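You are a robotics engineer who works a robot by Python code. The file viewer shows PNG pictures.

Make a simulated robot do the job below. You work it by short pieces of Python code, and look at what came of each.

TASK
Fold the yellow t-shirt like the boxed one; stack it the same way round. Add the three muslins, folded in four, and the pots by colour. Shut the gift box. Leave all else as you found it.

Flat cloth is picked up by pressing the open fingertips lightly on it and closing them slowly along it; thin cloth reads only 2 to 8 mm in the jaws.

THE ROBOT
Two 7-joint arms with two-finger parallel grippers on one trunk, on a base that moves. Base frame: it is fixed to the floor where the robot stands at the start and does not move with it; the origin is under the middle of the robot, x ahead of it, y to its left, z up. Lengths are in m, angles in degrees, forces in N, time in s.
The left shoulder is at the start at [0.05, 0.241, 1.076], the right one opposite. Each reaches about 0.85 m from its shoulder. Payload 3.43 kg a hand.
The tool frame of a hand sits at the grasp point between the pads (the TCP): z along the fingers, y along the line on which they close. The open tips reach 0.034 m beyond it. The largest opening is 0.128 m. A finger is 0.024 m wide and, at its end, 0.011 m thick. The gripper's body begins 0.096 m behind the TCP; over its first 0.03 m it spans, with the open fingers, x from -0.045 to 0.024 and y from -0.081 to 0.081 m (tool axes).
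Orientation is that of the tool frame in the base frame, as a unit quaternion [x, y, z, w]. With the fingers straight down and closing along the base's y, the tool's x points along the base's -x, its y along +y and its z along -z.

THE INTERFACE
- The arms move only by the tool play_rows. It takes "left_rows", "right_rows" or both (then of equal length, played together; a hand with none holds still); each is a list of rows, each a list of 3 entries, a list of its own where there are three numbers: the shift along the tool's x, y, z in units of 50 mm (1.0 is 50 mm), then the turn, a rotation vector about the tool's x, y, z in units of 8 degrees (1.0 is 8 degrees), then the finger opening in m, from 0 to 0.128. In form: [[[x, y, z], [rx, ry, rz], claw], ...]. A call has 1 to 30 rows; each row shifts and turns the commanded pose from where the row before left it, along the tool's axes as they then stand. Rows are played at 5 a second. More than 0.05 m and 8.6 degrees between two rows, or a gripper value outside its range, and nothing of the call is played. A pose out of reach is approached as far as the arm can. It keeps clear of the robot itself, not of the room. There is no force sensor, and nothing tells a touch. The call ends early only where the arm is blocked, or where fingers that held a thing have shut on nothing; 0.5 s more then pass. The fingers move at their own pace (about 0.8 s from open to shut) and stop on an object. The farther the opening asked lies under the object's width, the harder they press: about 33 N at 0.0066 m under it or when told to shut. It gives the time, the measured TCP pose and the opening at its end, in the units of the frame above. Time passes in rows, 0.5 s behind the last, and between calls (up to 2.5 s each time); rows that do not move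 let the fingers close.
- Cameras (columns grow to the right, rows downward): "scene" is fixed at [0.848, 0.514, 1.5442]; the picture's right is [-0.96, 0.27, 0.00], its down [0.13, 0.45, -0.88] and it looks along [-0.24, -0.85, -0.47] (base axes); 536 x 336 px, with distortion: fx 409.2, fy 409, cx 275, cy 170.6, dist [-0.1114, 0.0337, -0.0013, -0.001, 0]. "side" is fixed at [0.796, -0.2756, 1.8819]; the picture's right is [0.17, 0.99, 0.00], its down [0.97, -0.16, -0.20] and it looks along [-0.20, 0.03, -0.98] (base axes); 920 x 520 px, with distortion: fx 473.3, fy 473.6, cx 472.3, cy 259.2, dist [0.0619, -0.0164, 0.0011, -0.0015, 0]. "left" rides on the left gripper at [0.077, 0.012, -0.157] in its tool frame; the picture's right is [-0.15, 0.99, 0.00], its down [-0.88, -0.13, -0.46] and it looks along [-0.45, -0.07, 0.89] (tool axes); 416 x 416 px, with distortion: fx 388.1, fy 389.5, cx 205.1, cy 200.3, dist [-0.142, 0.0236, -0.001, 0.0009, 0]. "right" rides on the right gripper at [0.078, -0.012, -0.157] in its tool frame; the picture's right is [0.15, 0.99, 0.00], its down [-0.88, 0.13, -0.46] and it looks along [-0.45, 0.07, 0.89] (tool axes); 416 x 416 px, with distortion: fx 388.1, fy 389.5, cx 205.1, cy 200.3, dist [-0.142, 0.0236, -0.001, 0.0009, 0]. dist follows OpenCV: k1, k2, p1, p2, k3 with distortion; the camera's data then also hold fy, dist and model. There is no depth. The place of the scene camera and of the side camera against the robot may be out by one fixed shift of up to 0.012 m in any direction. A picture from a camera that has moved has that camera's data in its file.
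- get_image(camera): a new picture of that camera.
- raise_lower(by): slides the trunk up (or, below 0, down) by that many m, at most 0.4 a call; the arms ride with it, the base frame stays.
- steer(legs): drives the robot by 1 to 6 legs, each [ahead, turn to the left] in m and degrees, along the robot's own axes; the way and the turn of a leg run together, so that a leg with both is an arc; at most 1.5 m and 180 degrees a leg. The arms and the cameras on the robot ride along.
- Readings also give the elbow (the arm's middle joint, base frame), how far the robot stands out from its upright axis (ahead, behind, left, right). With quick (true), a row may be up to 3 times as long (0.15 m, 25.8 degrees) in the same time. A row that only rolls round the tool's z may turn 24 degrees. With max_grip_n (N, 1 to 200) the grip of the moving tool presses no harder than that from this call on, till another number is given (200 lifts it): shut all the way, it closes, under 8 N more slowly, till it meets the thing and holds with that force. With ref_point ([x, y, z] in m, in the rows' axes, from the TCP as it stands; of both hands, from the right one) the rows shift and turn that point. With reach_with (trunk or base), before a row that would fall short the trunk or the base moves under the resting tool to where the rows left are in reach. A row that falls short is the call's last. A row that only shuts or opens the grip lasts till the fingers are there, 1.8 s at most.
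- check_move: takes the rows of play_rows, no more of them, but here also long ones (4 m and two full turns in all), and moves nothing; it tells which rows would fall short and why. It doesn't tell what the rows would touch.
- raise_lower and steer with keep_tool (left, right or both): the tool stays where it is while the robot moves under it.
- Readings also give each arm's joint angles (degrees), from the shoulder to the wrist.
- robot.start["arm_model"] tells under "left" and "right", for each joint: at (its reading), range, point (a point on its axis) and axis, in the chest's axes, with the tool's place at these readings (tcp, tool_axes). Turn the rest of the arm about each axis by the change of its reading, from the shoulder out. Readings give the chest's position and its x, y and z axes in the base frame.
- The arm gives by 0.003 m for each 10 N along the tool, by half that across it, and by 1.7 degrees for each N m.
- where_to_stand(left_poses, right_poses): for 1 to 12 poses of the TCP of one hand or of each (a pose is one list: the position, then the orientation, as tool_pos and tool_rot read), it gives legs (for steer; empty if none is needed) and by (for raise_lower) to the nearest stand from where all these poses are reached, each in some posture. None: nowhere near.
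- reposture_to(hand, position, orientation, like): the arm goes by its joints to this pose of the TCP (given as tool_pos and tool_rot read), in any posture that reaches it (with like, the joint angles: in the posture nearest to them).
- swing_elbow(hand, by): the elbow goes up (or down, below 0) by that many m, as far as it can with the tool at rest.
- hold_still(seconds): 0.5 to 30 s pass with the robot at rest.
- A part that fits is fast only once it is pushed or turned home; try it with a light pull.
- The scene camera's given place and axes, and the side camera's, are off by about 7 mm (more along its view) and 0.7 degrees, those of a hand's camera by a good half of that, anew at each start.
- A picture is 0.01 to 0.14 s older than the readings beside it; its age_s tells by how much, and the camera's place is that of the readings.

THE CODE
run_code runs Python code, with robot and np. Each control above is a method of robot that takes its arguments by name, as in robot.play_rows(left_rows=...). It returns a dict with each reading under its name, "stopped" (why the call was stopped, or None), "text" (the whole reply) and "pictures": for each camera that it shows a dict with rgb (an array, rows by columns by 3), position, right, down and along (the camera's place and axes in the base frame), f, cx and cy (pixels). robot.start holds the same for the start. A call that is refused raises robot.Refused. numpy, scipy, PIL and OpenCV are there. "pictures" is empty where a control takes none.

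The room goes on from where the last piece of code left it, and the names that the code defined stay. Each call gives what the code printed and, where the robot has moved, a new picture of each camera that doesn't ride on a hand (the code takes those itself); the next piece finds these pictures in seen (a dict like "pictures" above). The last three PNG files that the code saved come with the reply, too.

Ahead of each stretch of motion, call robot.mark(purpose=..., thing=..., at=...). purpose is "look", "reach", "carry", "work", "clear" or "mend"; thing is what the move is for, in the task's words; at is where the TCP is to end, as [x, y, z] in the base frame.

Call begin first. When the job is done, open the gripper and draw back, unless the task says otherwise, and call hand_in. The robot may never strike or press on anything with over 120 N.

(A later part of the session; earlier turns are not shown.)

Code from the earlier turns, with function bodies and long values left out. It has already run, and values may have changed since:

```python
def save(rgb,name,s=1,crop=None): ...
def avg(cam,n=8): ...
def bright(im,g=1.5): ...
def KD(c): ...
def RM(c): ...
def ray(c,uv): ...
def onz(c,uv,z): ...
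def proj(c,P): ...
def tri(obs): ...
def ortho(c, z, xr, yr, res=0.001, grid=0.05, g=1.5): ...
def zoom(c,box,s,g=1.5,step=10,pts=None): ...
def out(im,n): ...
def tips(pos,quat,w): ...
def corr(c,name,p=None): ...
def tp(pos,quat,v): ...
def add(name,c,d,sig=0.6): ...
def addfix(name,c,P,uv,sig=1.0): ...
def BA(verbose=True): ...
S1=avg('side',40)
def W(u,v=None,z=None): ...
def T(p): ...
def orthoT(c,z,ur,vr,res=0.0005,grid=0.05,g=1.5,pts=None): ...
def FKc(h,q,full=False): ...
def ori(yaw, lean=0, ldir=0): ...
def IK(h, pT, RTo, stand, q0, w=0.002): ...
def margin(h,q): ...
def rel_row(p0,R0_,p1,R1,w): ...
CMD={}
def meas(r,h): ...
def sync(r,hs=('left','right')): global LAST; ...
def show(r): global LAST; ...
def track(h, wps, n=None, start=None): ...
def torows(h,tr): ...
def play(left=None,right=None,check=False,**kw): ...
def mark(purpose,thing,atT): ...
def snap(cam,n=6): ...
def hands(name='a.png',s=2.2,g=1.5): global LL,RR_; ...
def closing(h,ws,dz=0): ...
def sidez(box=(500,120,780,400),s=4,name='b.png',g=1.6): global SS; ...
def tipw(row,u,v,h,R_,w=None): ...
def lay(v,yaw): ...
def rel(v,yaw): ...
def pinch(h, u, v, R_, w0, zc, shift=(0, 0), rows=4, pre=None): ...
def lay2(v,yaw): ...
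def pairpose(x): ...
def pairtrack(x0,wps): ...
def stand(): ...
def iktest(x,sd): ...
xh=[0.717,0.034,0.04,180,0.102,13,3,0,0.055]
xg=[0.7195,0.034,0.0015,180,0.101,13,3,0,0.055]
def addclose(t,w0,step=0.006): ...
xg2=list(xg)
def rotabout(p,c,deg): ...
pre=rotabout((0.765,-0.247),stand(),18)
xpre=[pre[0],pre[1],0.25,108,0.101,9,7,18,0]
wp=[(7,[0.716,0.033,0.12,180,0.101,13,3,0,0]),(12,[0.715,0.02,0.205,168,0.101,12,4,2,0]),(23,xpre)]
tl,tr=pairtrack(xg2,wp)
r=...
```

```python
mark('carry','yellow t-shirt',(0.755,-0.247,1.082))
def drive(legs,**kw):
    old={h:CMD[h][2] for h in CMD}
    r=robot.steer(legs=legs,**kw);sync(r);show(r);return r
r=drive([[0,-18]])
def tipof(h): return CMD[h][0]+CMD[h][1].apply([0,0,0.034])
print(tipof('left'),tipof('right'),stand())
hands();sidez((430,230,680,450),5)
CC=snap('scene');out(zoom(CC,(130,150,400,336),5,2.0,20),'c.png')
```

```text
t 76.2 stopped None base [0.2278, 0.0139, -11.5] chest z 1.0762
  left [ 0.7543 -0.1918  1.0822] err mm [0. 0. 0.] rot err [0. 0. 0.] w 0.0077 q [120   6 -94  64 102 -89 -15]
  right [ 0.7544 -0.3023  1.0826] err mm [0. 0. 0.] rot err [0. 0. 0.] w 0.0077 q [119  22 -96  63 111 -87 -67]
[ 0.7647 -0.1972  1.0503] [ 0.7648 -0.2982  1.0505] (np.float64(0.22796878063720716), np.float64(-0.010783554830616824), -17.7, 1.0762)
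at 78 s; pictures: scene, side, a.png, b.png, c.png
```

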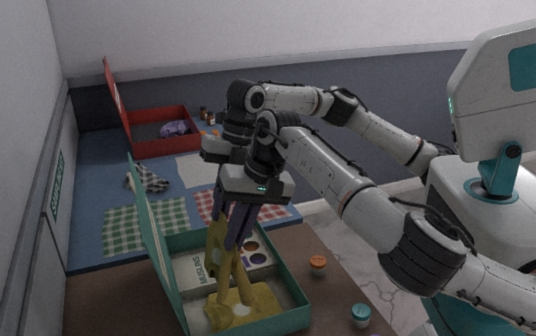

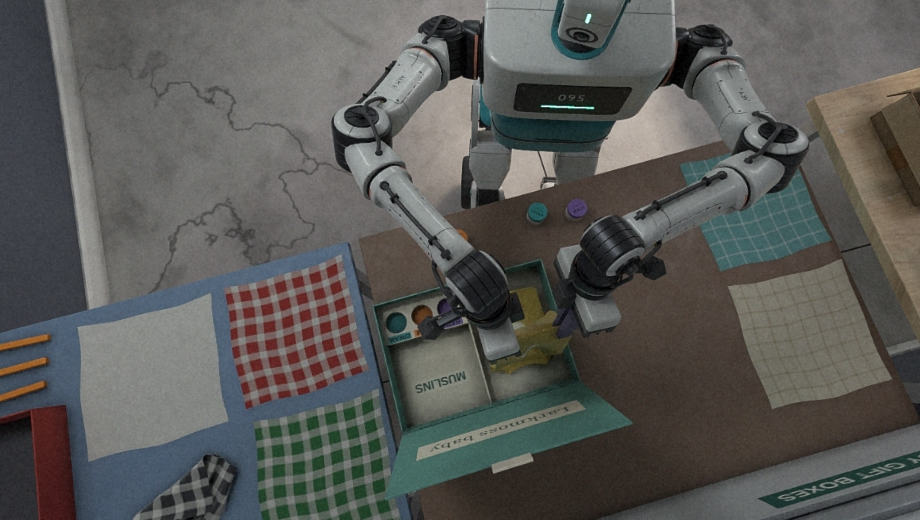

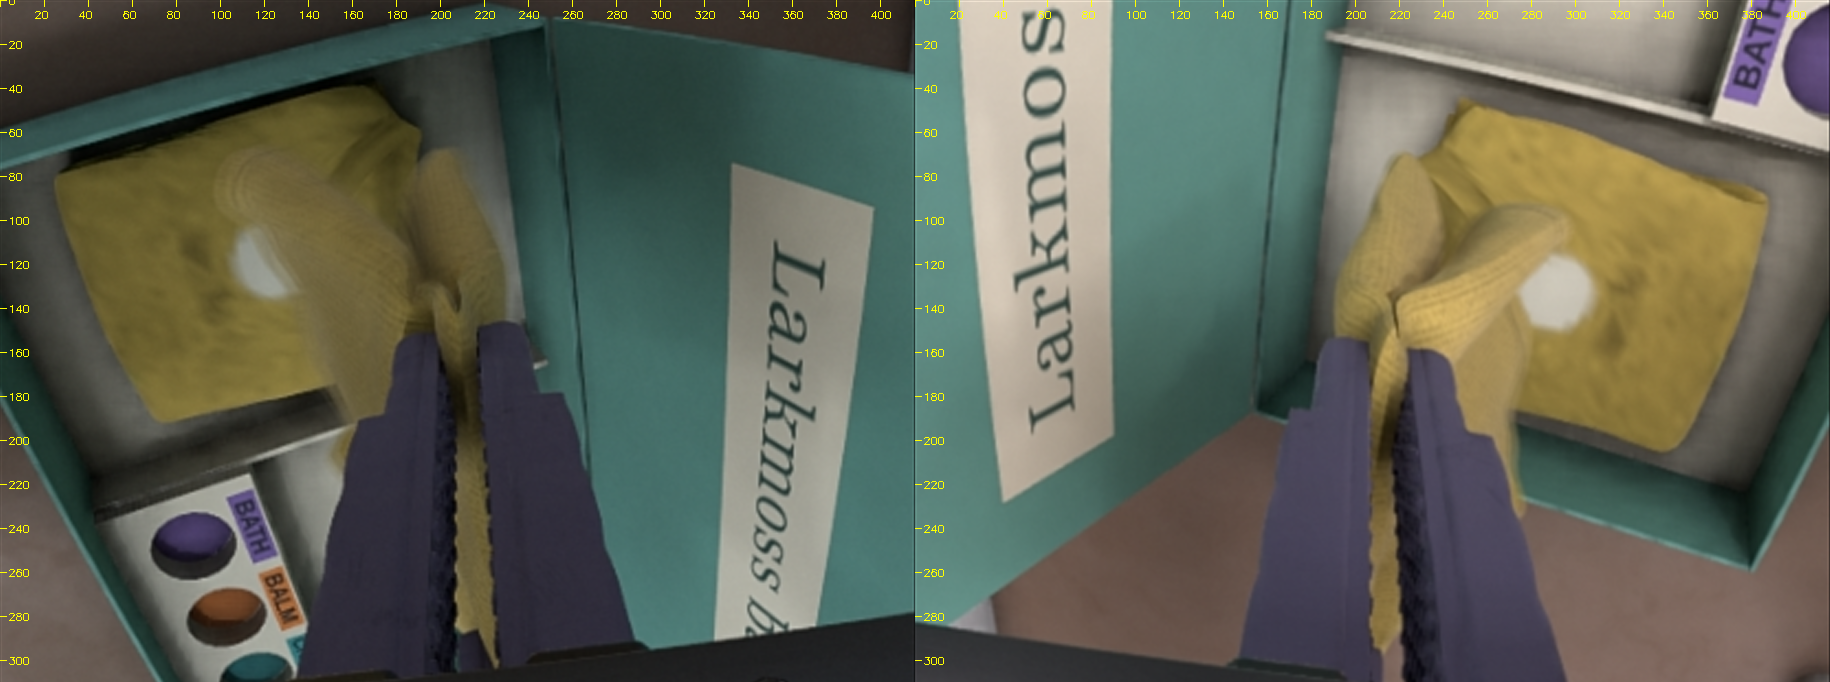

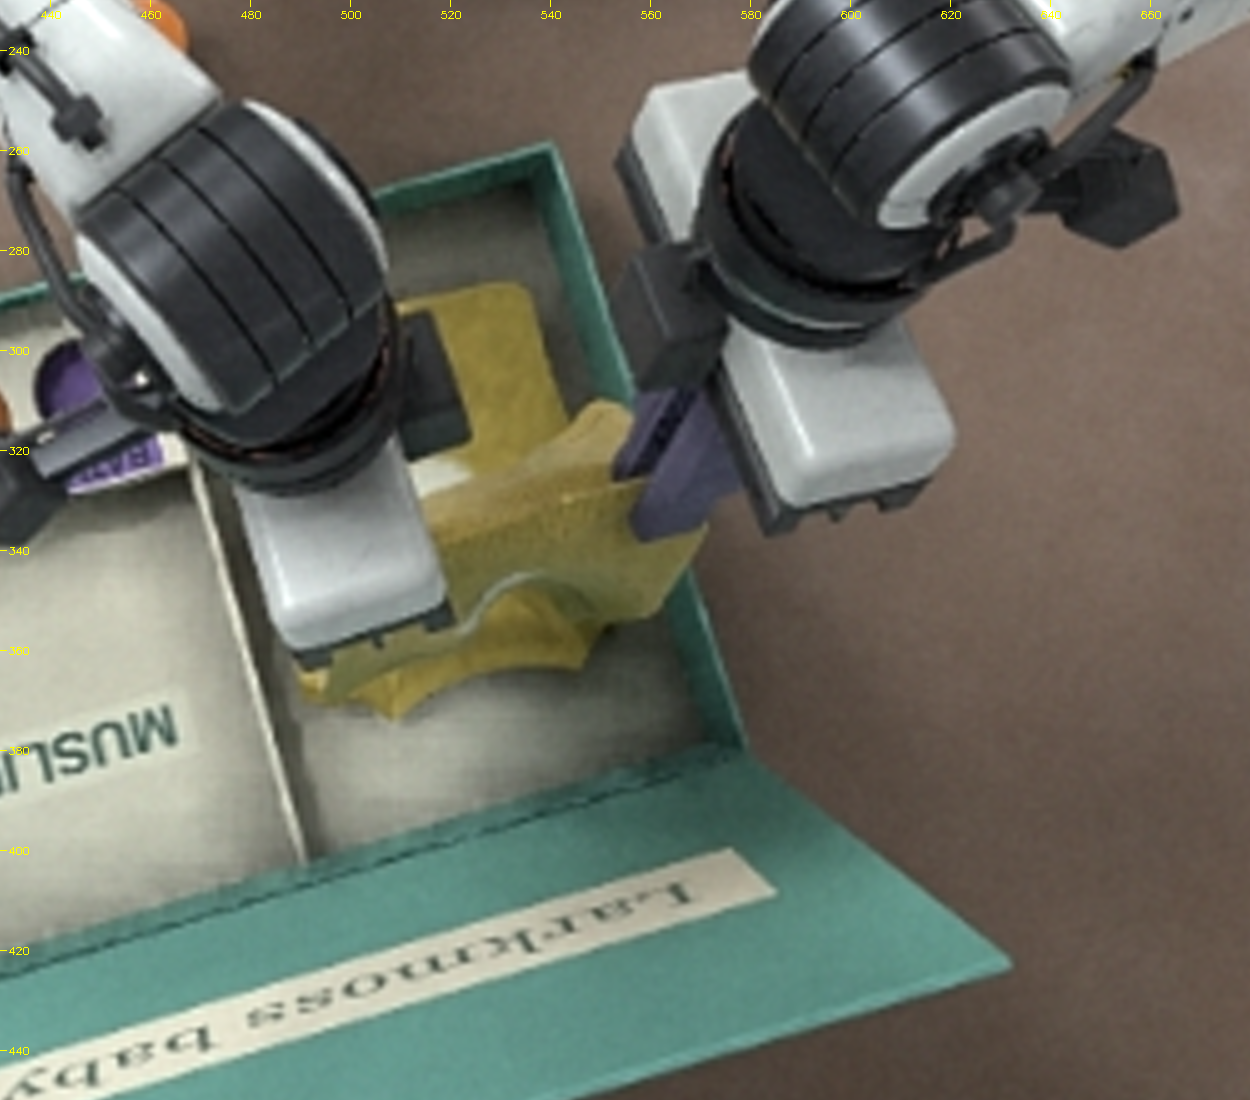

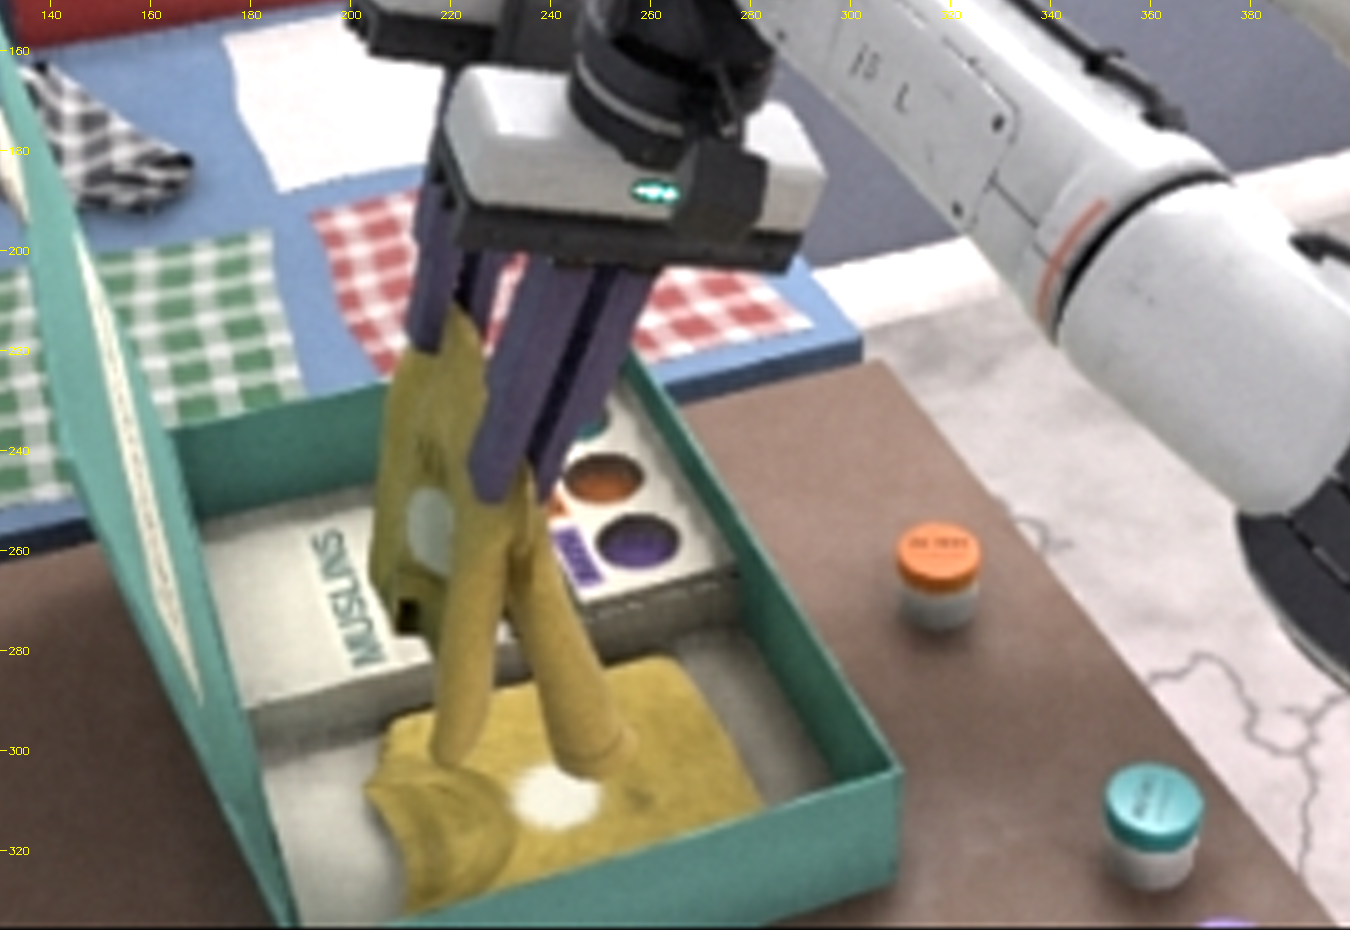

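```python
xc=[0.7648,-0.2477,0.2504,90,0.101,9,7,18,0]
o=pairpose(xc);print([((o[h][0]-CMD[h][0]).round(4),np.degrees((o[h][1]*CMD[h][1].inv()).magnitude()).round(1)) for h in o])
def px(u,h,pit,w=0): return [u,-0.2485,h,90,0.101,9,7,pit,w]
xD=px(0.748,0.127,16)
tl,tr=pairtrack(xc,[(6,px(0.826,0.195,18)),(10,px(0.834,0.161,16)),(14,px(0.792,0.152,15)),(19,xD)])
r=play(tl,tr,check=True)
if 'every row' in r['text']:
    mark('carry','yellow t-shirt',(0.66,-0.248,0.865))
    r=play(tl,tr)
    hands();sidez((430,230,680,450),5)
    CC=snap('scene');out(zoom(CC,(130,150,400,336),5,2.0,20),'c.png')
```

```text
[(array([ 0.0001, -0.0001,  0.0001]), np.float64(0.3)), (array([ 0.    , -0.    , -0.0001]), np.float64(0.1))]
left rows 19 max step 0.37 max turn 0.08
right rows 19 max step 0.37 max turn 0.08
every row is in reach
t 81.8 stopped None base [0.2278, 0.014, -11.6] chest z 1.0762
  left [ 0.7388 -0.192   0.9592] err mm [ 0.   0.7 -0.1] rot err [ 0.3  0.1 -0.1] w 0.0077 q [ 111   10 -100   79   96  -78   -4]
  right [ 0.7384 -0.3031  0.959 ] err mm [-0.3  0.  -0.4] rot err [0.1 0.  0.1] w 0.0077 q [ 110   30 -101   80  105  -74  -60]
at 82 s; pictures: scene, side, a.png, b.png, c.png
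```

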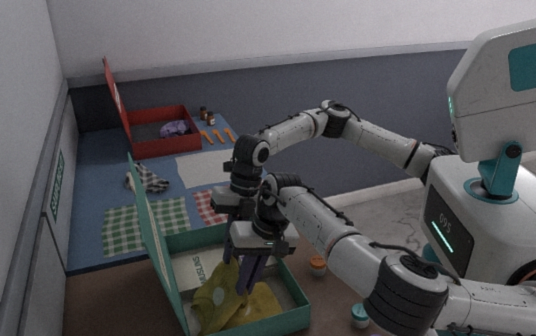

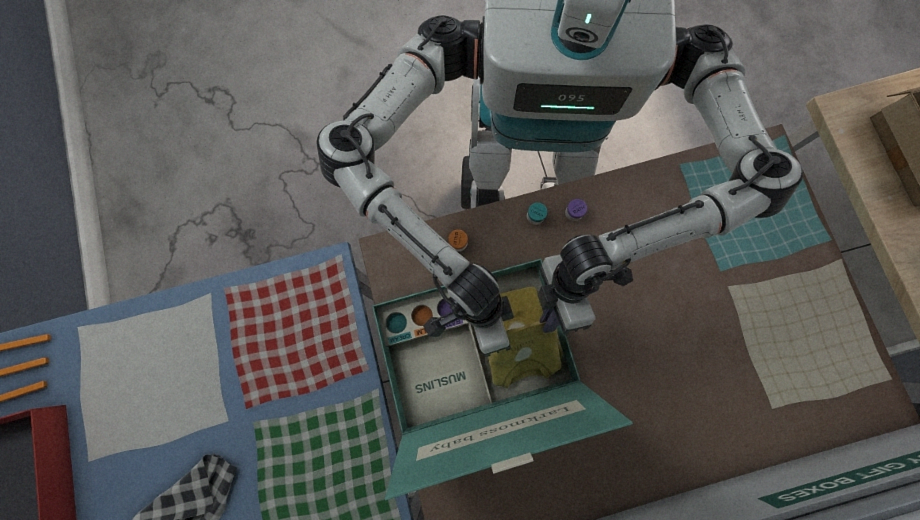

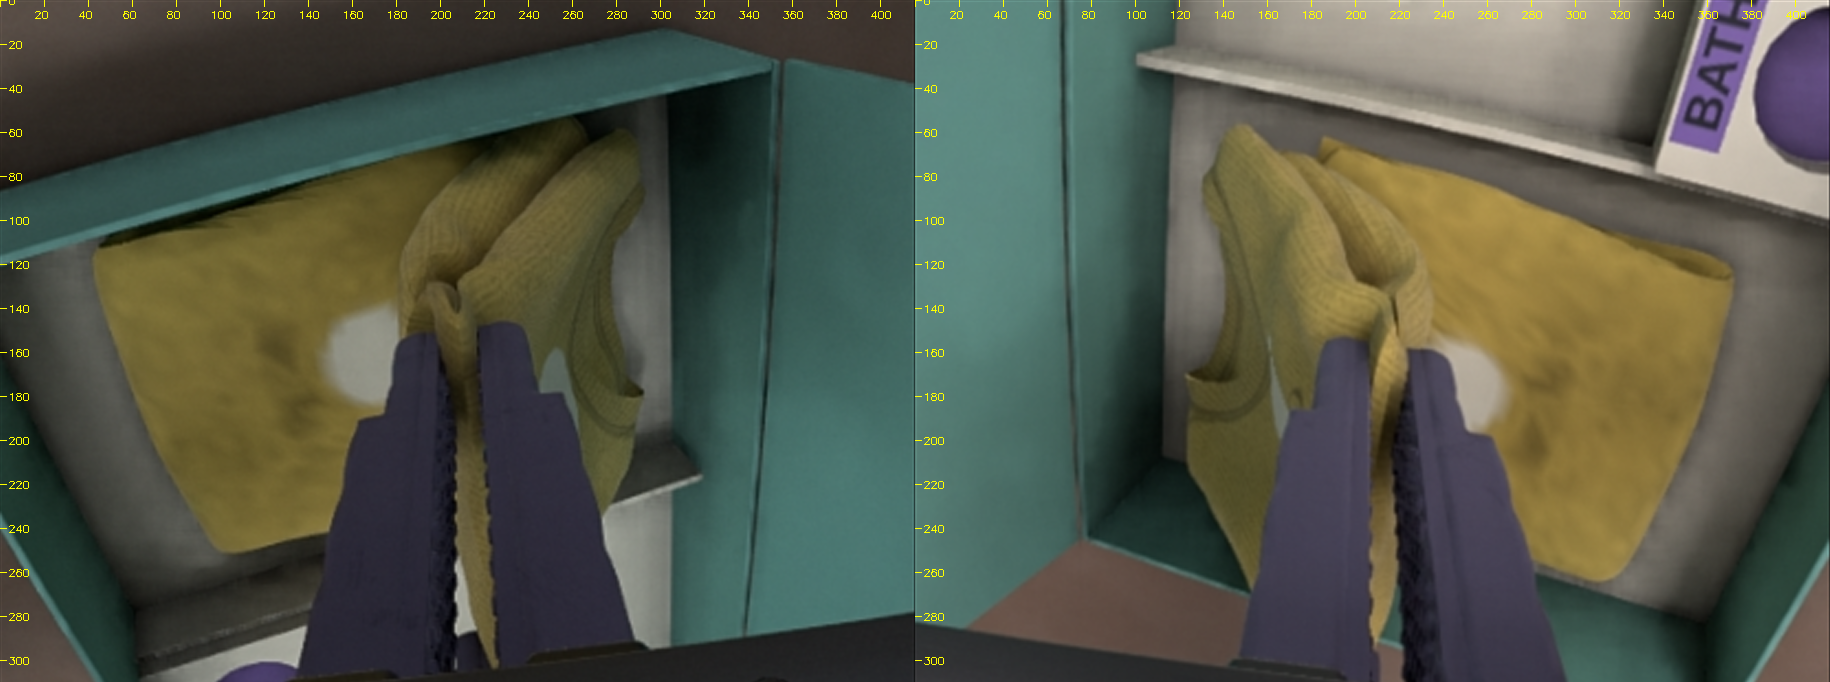

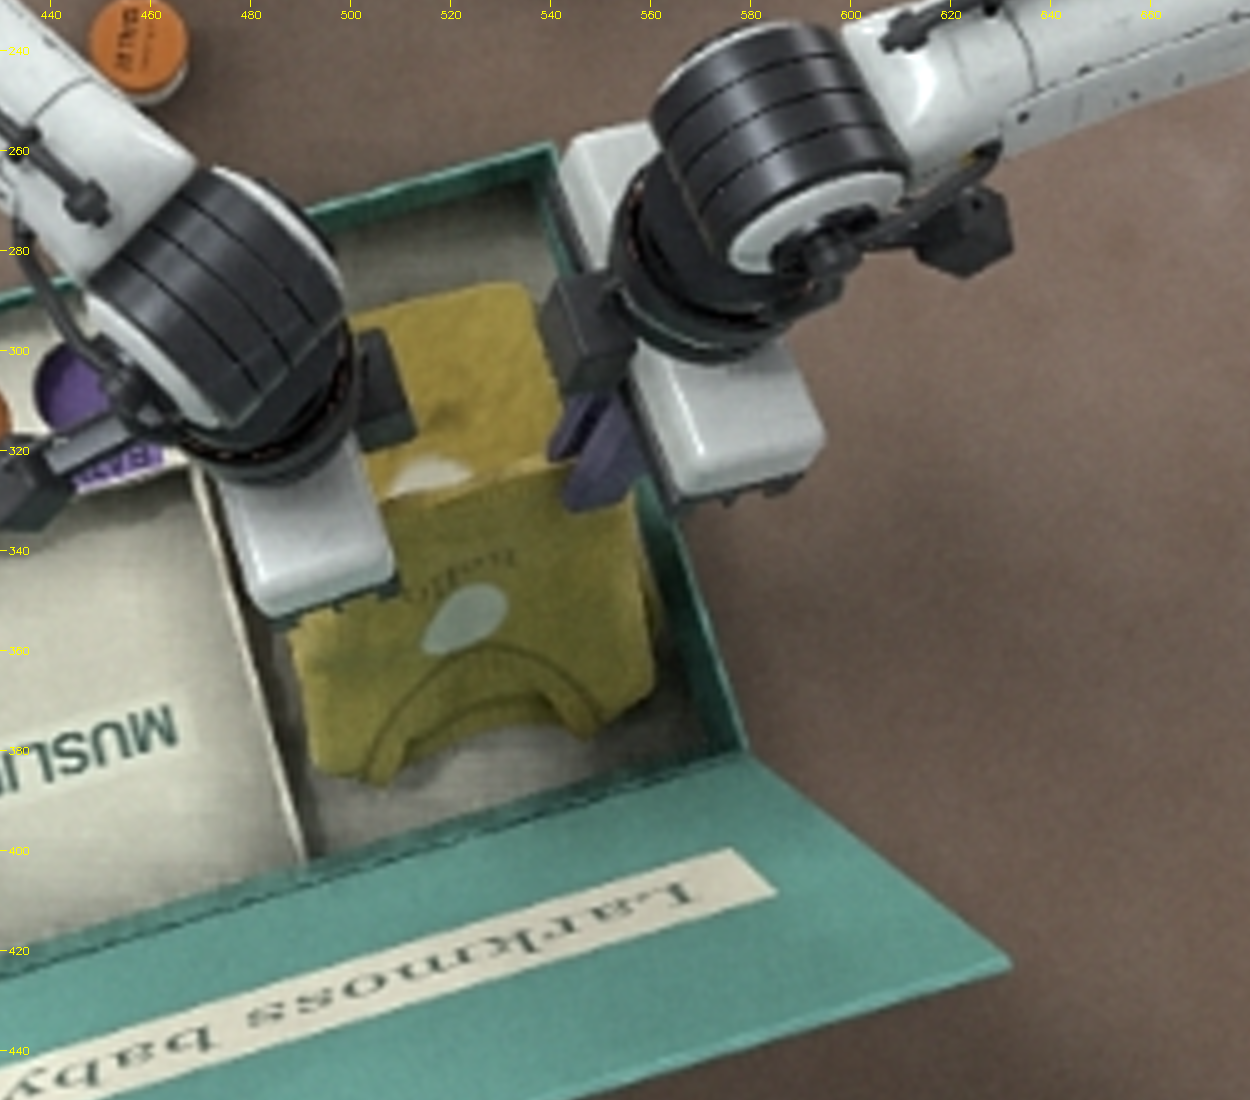

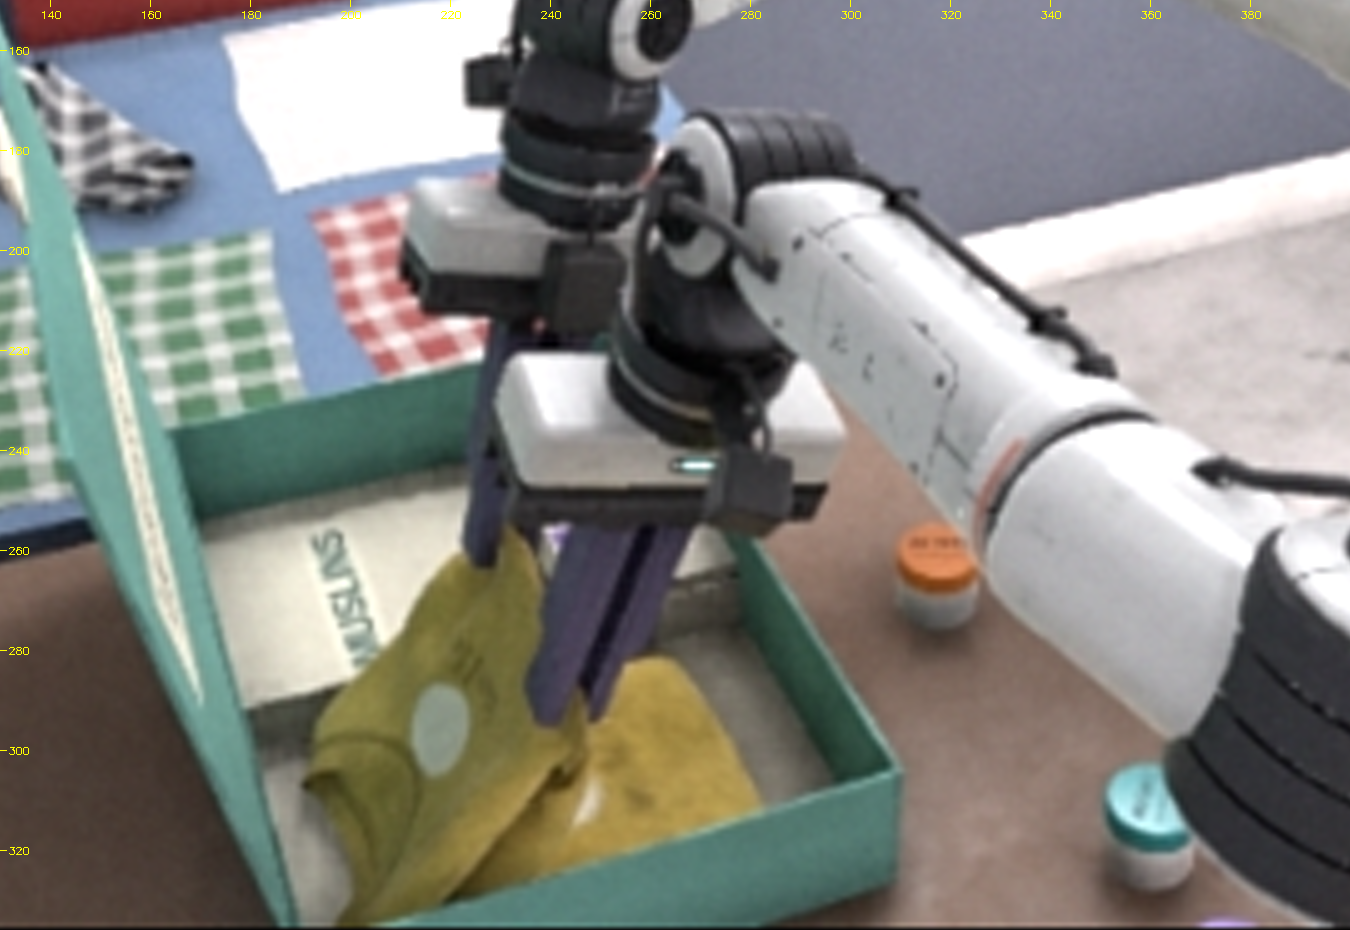

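```python
xG=px(0.665,0.033,21)
tl,tr=pairtrack(xD,[(5,px(0.700,0.080,19)),(8,px(0.674,0.049,21)),(11,xG)])
r=play(tl,tr)
hands();sidez((430,230,680,450),5)
out(orthoT(SS,0.835,(0.55,0.92),(-0.42,-0.1),0.0005),'c.png')
```

```text
t 84.5 stopped None base [0.2278, 0.014, -11.6] chest z 1.0762
  left [ 0.6531 -0.1923  0.8662] err mm [0.1 0.4 1.8] rot err [-0.1 -0.1  0. ] w 0.008 q [ 108    7 -107  101   82  -72   23]
  right [ 0.6533 -0.303   0.8664] err mm [0.4 0.1 1.9] rot err [0.2 0.  0.2] w 0.008 q [ 106   46 -108  111   88  -60  -44]
at 85 s; pictures: scene, side, a.png, b.png, c.png
```

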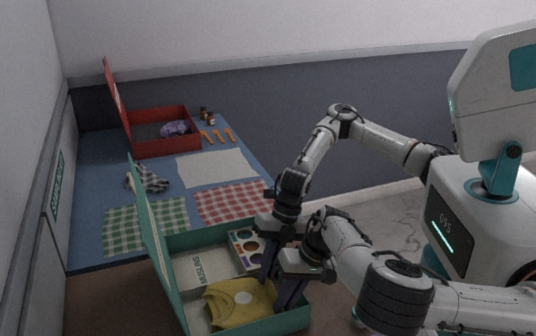

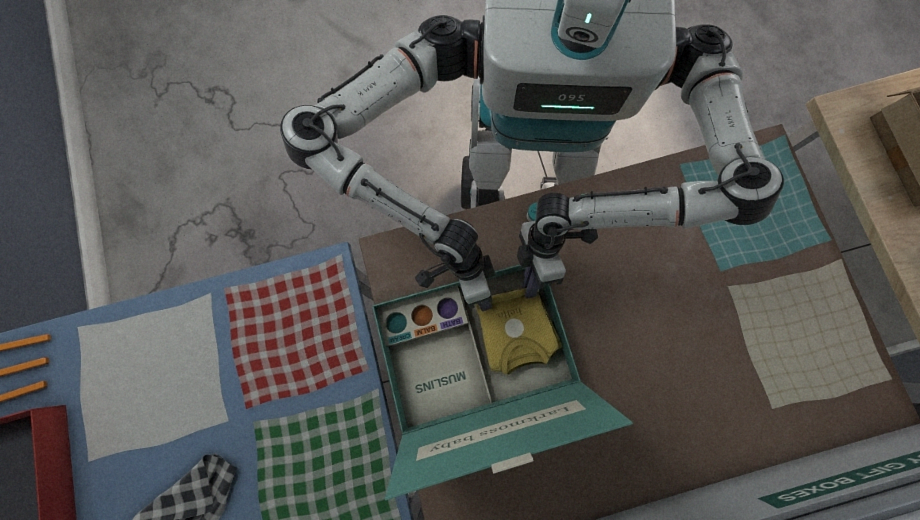

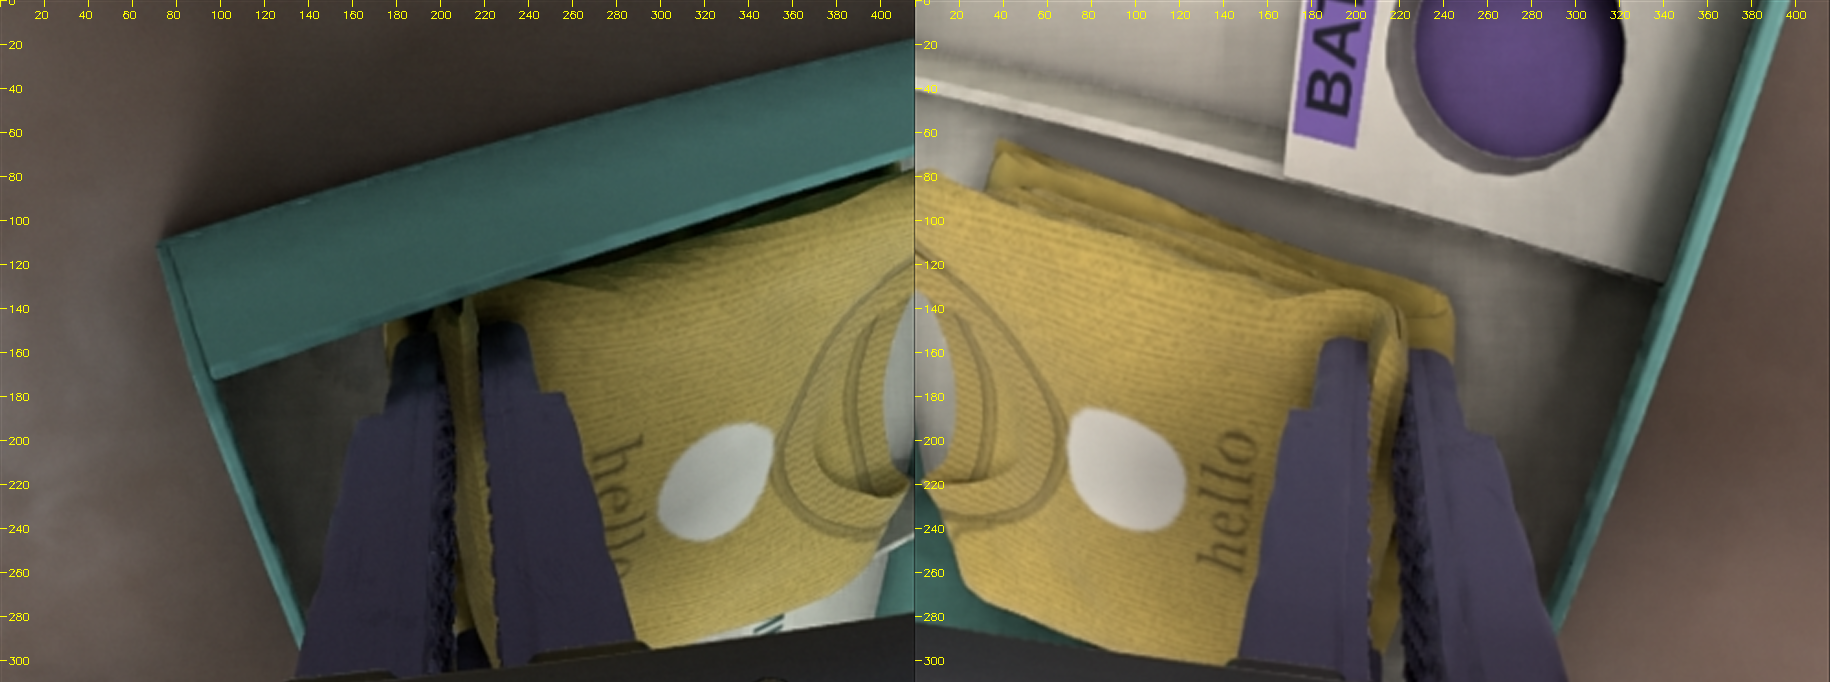

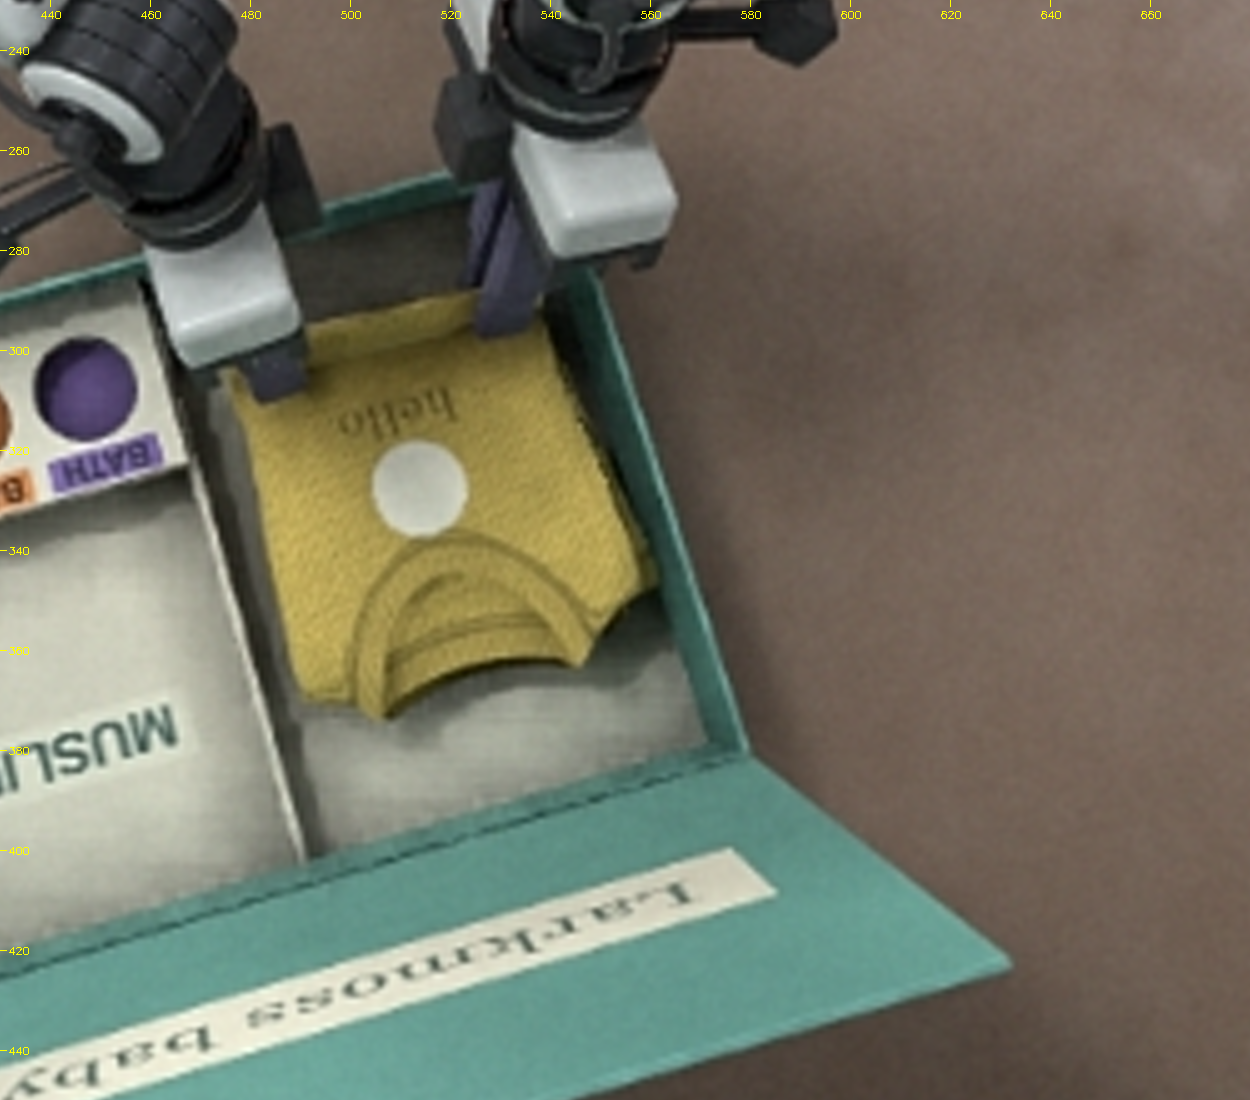

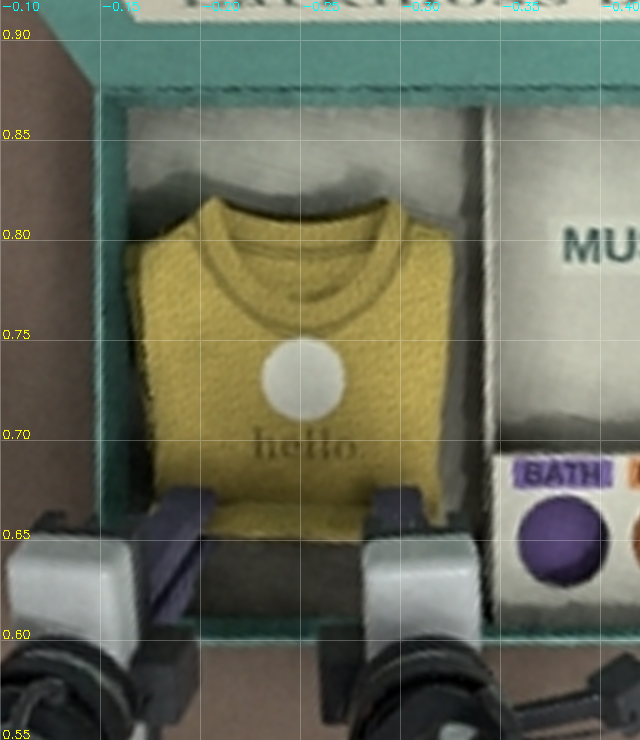

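```python
Sc=corr(S1,'side')
out(orthoT(Sc,0.801,(0.38,1.1),(0.15,0.85),0.0006),'a.png')
for z in(0.75,0.8,0.9,1.0): print(z,T(onz(Sc,(815,97),z)),T(onz(Sc,(919,300),z)),T(onz(Sc,(870,117),z)))
for hd in(35,42):
  for x in([0.595,0.375,0,90,0.225,0,0,0,0],[0.70,0.375,0.14,90,0.225,0,0,12,0],[0.64,0.33,0.14,90,0.225,0,0,12,0],[0.58,0.33,0,180,0.10,10,6,0,0],[0.58,0.30,0.21,160,0.10,9,7,10,0]):
    print(hd,x);iktest(x,(0.228,-0.011,hd,1.076))
```

```text
0.75 [0.369 0.667 0.75 ] [0.9135 0.6845 0.75  ] [0.458  0.7743 0.75  ]
0.8 [0.3864 0.6215 0.8   ] [0.9068 0.6383 0.8   ] [0.4714 0.7241 0.8   ]
0.9 [0.4212 0.5306 0.9   ] [0.8935 0.5458 0.9   ] [0.4983 0.6237 0.9   ]
1.0 [0.4559 0.4396 1.    ] [0.8801 0.4533 1.    ] [0.5252 0.5232 1.    ]
35 [0.595, 0.375, 0, 90, 0.225, 0, 0, 0, 0]
   left [  95.   26. -100.   64.   98.  -84.  -88.] 0.0 m 31 [0.3  0.48 1.1 ]
   right [  98.    8. -101.   84.   99.  -81.   19.] 0.0 m 31 [ 0.67 -0.02  1.12]
35 [0.7, 0.375, 0.14, 90, 0.225, 0, 0, 12, 0]
   left [ 104.   10.  -95.   34.  102.  -88. -100.] 0.0 m 27 [0.36 0.41 1.15]
   right [ 116.    8. -106.   72.  106.  -89.    5.] 0.0 m 26 [ 0.65 -0.04  1.21]
35 [0.64, 0.33, 0.14, 90, 0.225, 0, 0, 12, 0]
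   left [109.  26. -98.  70. 104. -85. -81.] 0.0 m 30 [0.29 0.47 1.17]
   right [ 121.   14. -105.   92.  109.  -87.   18.] 0.0 m 28 [ 0.65 -0.07  1.23]
35 [0.58, 0.33, 0, 180, 0.1, 10, 6, 0, 0]
   left [ 96.  38. -99. 113.  86. -76.  41.] 0.0 m 31 [0.24 0.5  1.1 ]
   right [ 93.  -4. -97.  51. 103. -86. -91.] 0.0 m 19 [0.64 0.03 1.09]
35 [0.58, 0.3, 0.21, 160, 0.1, 9, 7, 10, 0]
   left [129.  31. -99. 104. 113. -87.  16.] 0.0 m 28 [0.23 0.46 1.25]
   right [118.  13. -94.  74. 117. -87. -63.] 0.0 m 28 [ 0.66 -0.07  1.22]
42 [0.595, 0.375, 0, 90, 0.225, 0, 0, 0, 0]
   left [ 93.  13. -99.  51.  98. -86. -95.] 0.0 m 29 [0.3  0.44 1.09]
   right [  99.   18. -102.   92.   98.  -80.   24.] 0.0 m 35 [ 0.7  -0.02  1.12]
42 [0.7, 0.375, 0.14, 90, 0.225, 0, 0, 12, 0]
   left [ 102.  -10.  -87.    8.   95.  -90. -113.] 0.008 m 6 [0.37 0.35 1.14]
   right [ 118.   18. -108.   81.  106.  -89.   10.] 0.0 m 26 [ 0.68 -0.04  1.21]
42 [0.64, 0.33, 0.14, 90, 0.225, 0, 0, 12, 0]
   left [107.  14. -96.  58. 104. -85. -87.] 0.0 m 30 [0.29 0.44 1.16]
   right [ 123.   23. -107.   99.  109.  -87.   23.] 0.0 m 28 [ 0.68 -0.07  1.23]
42 [0.58, 0.33, 0, 180, 0.1, 10, 6, 0, 0]
   left [ 95.  28. -98. 106.  87. -75.  36.] 0.0 m 38 [0.23 0.49 1.1 ]
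   right [ 94.   8. -99.  64. 103. -84. -84.] 0.0 m 31 [0.67 0.03 1.1 ]
42 [0.58, 0.3, 0.21, 160, 0.1, 9, 7, 10, 0]
   left [126.  22. -97.  98. 112. -86.  12.] 0.0 m 29 [0.22 0.43 1.25]
   right [119.  23. -96.  83. 117. -87. -58.] 0.0 m 28 [ 0.69 -0.06  1.22]
at 85 s; pictures: a.png
```

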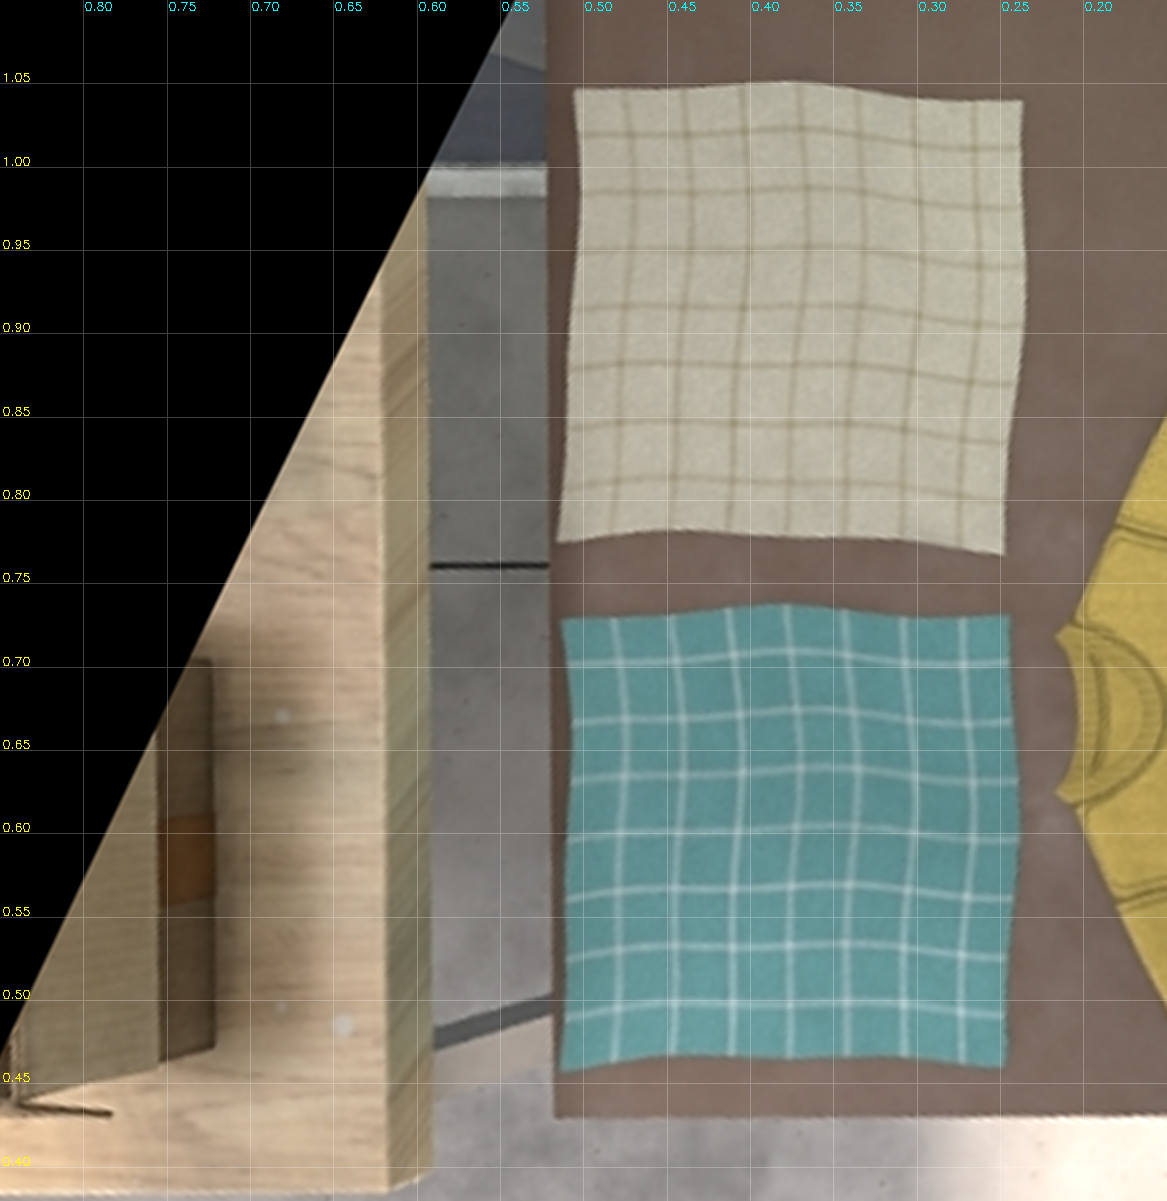

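```python
turn=35-stand()[2]
pre=rotabout((0.596,0.374),stand(),-turn);print(pre,turn)
xp=[pre[0],pre[1],0.13,90-turn,0.226,0,0,0,0.04]
tl,tr=pairtrack(xG,[(2,px(0.665,0.039,21,0.028)),(7,px(0.662,0.095,17,0.034)),(19,xp)])
r=play(tl,tr,check=True)
if 'every row' in r['text']:
    mark('clear','yellow t-shirt',tl[-1][0])
    r=play(tl,tr)
    mark('reach','teal muslin',(0.596,0.487,0.964))
    r=drive([[0,turn]])
    print(tipof('left'),tipof('right'),stand())
    hands();sidez((350,230,650,450),5)
    CC=snap('scene');out(zoom(CC,(130,150,400,336),5,2.0,20),'c.png')
```

```text
[ 0.7569 -0.0712] 52.8
left rows 19 max step 0.7 max turn 0.85
right rows 19 max step 0.42 max turn 0.87
every row is in reach
t 88.9 stopped None base [0.2278, 0.0139, -11.6] chest z 1.0772
  left [ 0.8467 -0.0036  0.9639] err mm [-0.2 -0.6 -0.1] rot err [ 0.1 -0.1  0. ] w 0.0409 q [106  24 -97  58 103 -98 -91]
  right [ 0.6665 -0.1393  0.9636] err mm [-0.4  0.3 -0.4] rot err [0.1 0.  0.3] w 0.0403 q [ 117    6 -104   78  118  -86   12]
t 91.7 stopped None base [0.2257, 0.0107, 40.7] chest z 1.0772
  left [0.5955 0.4867 0.9638] err mm [0. 0. 0.] rot err [0. 0. 0.] w 0.0409 q [106  24 -97  58 103 -98 -91]
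  right [0.5942 0.2605 0.9637] err mm [0. 0. 0.] rot err [0. 0. 0.] w 0.0403 q [ 117    6 -104   78  118  -86   13]
[0.5955 0.4868 0.9298] [0.5942 0.2605 0.9297] (np.float64(0.22553546567460603), np.float64(-0.013738039268345586), 34.5, 1.0772)
at 92 s; pictures: scene, side, a.png, b.png, c.png
```

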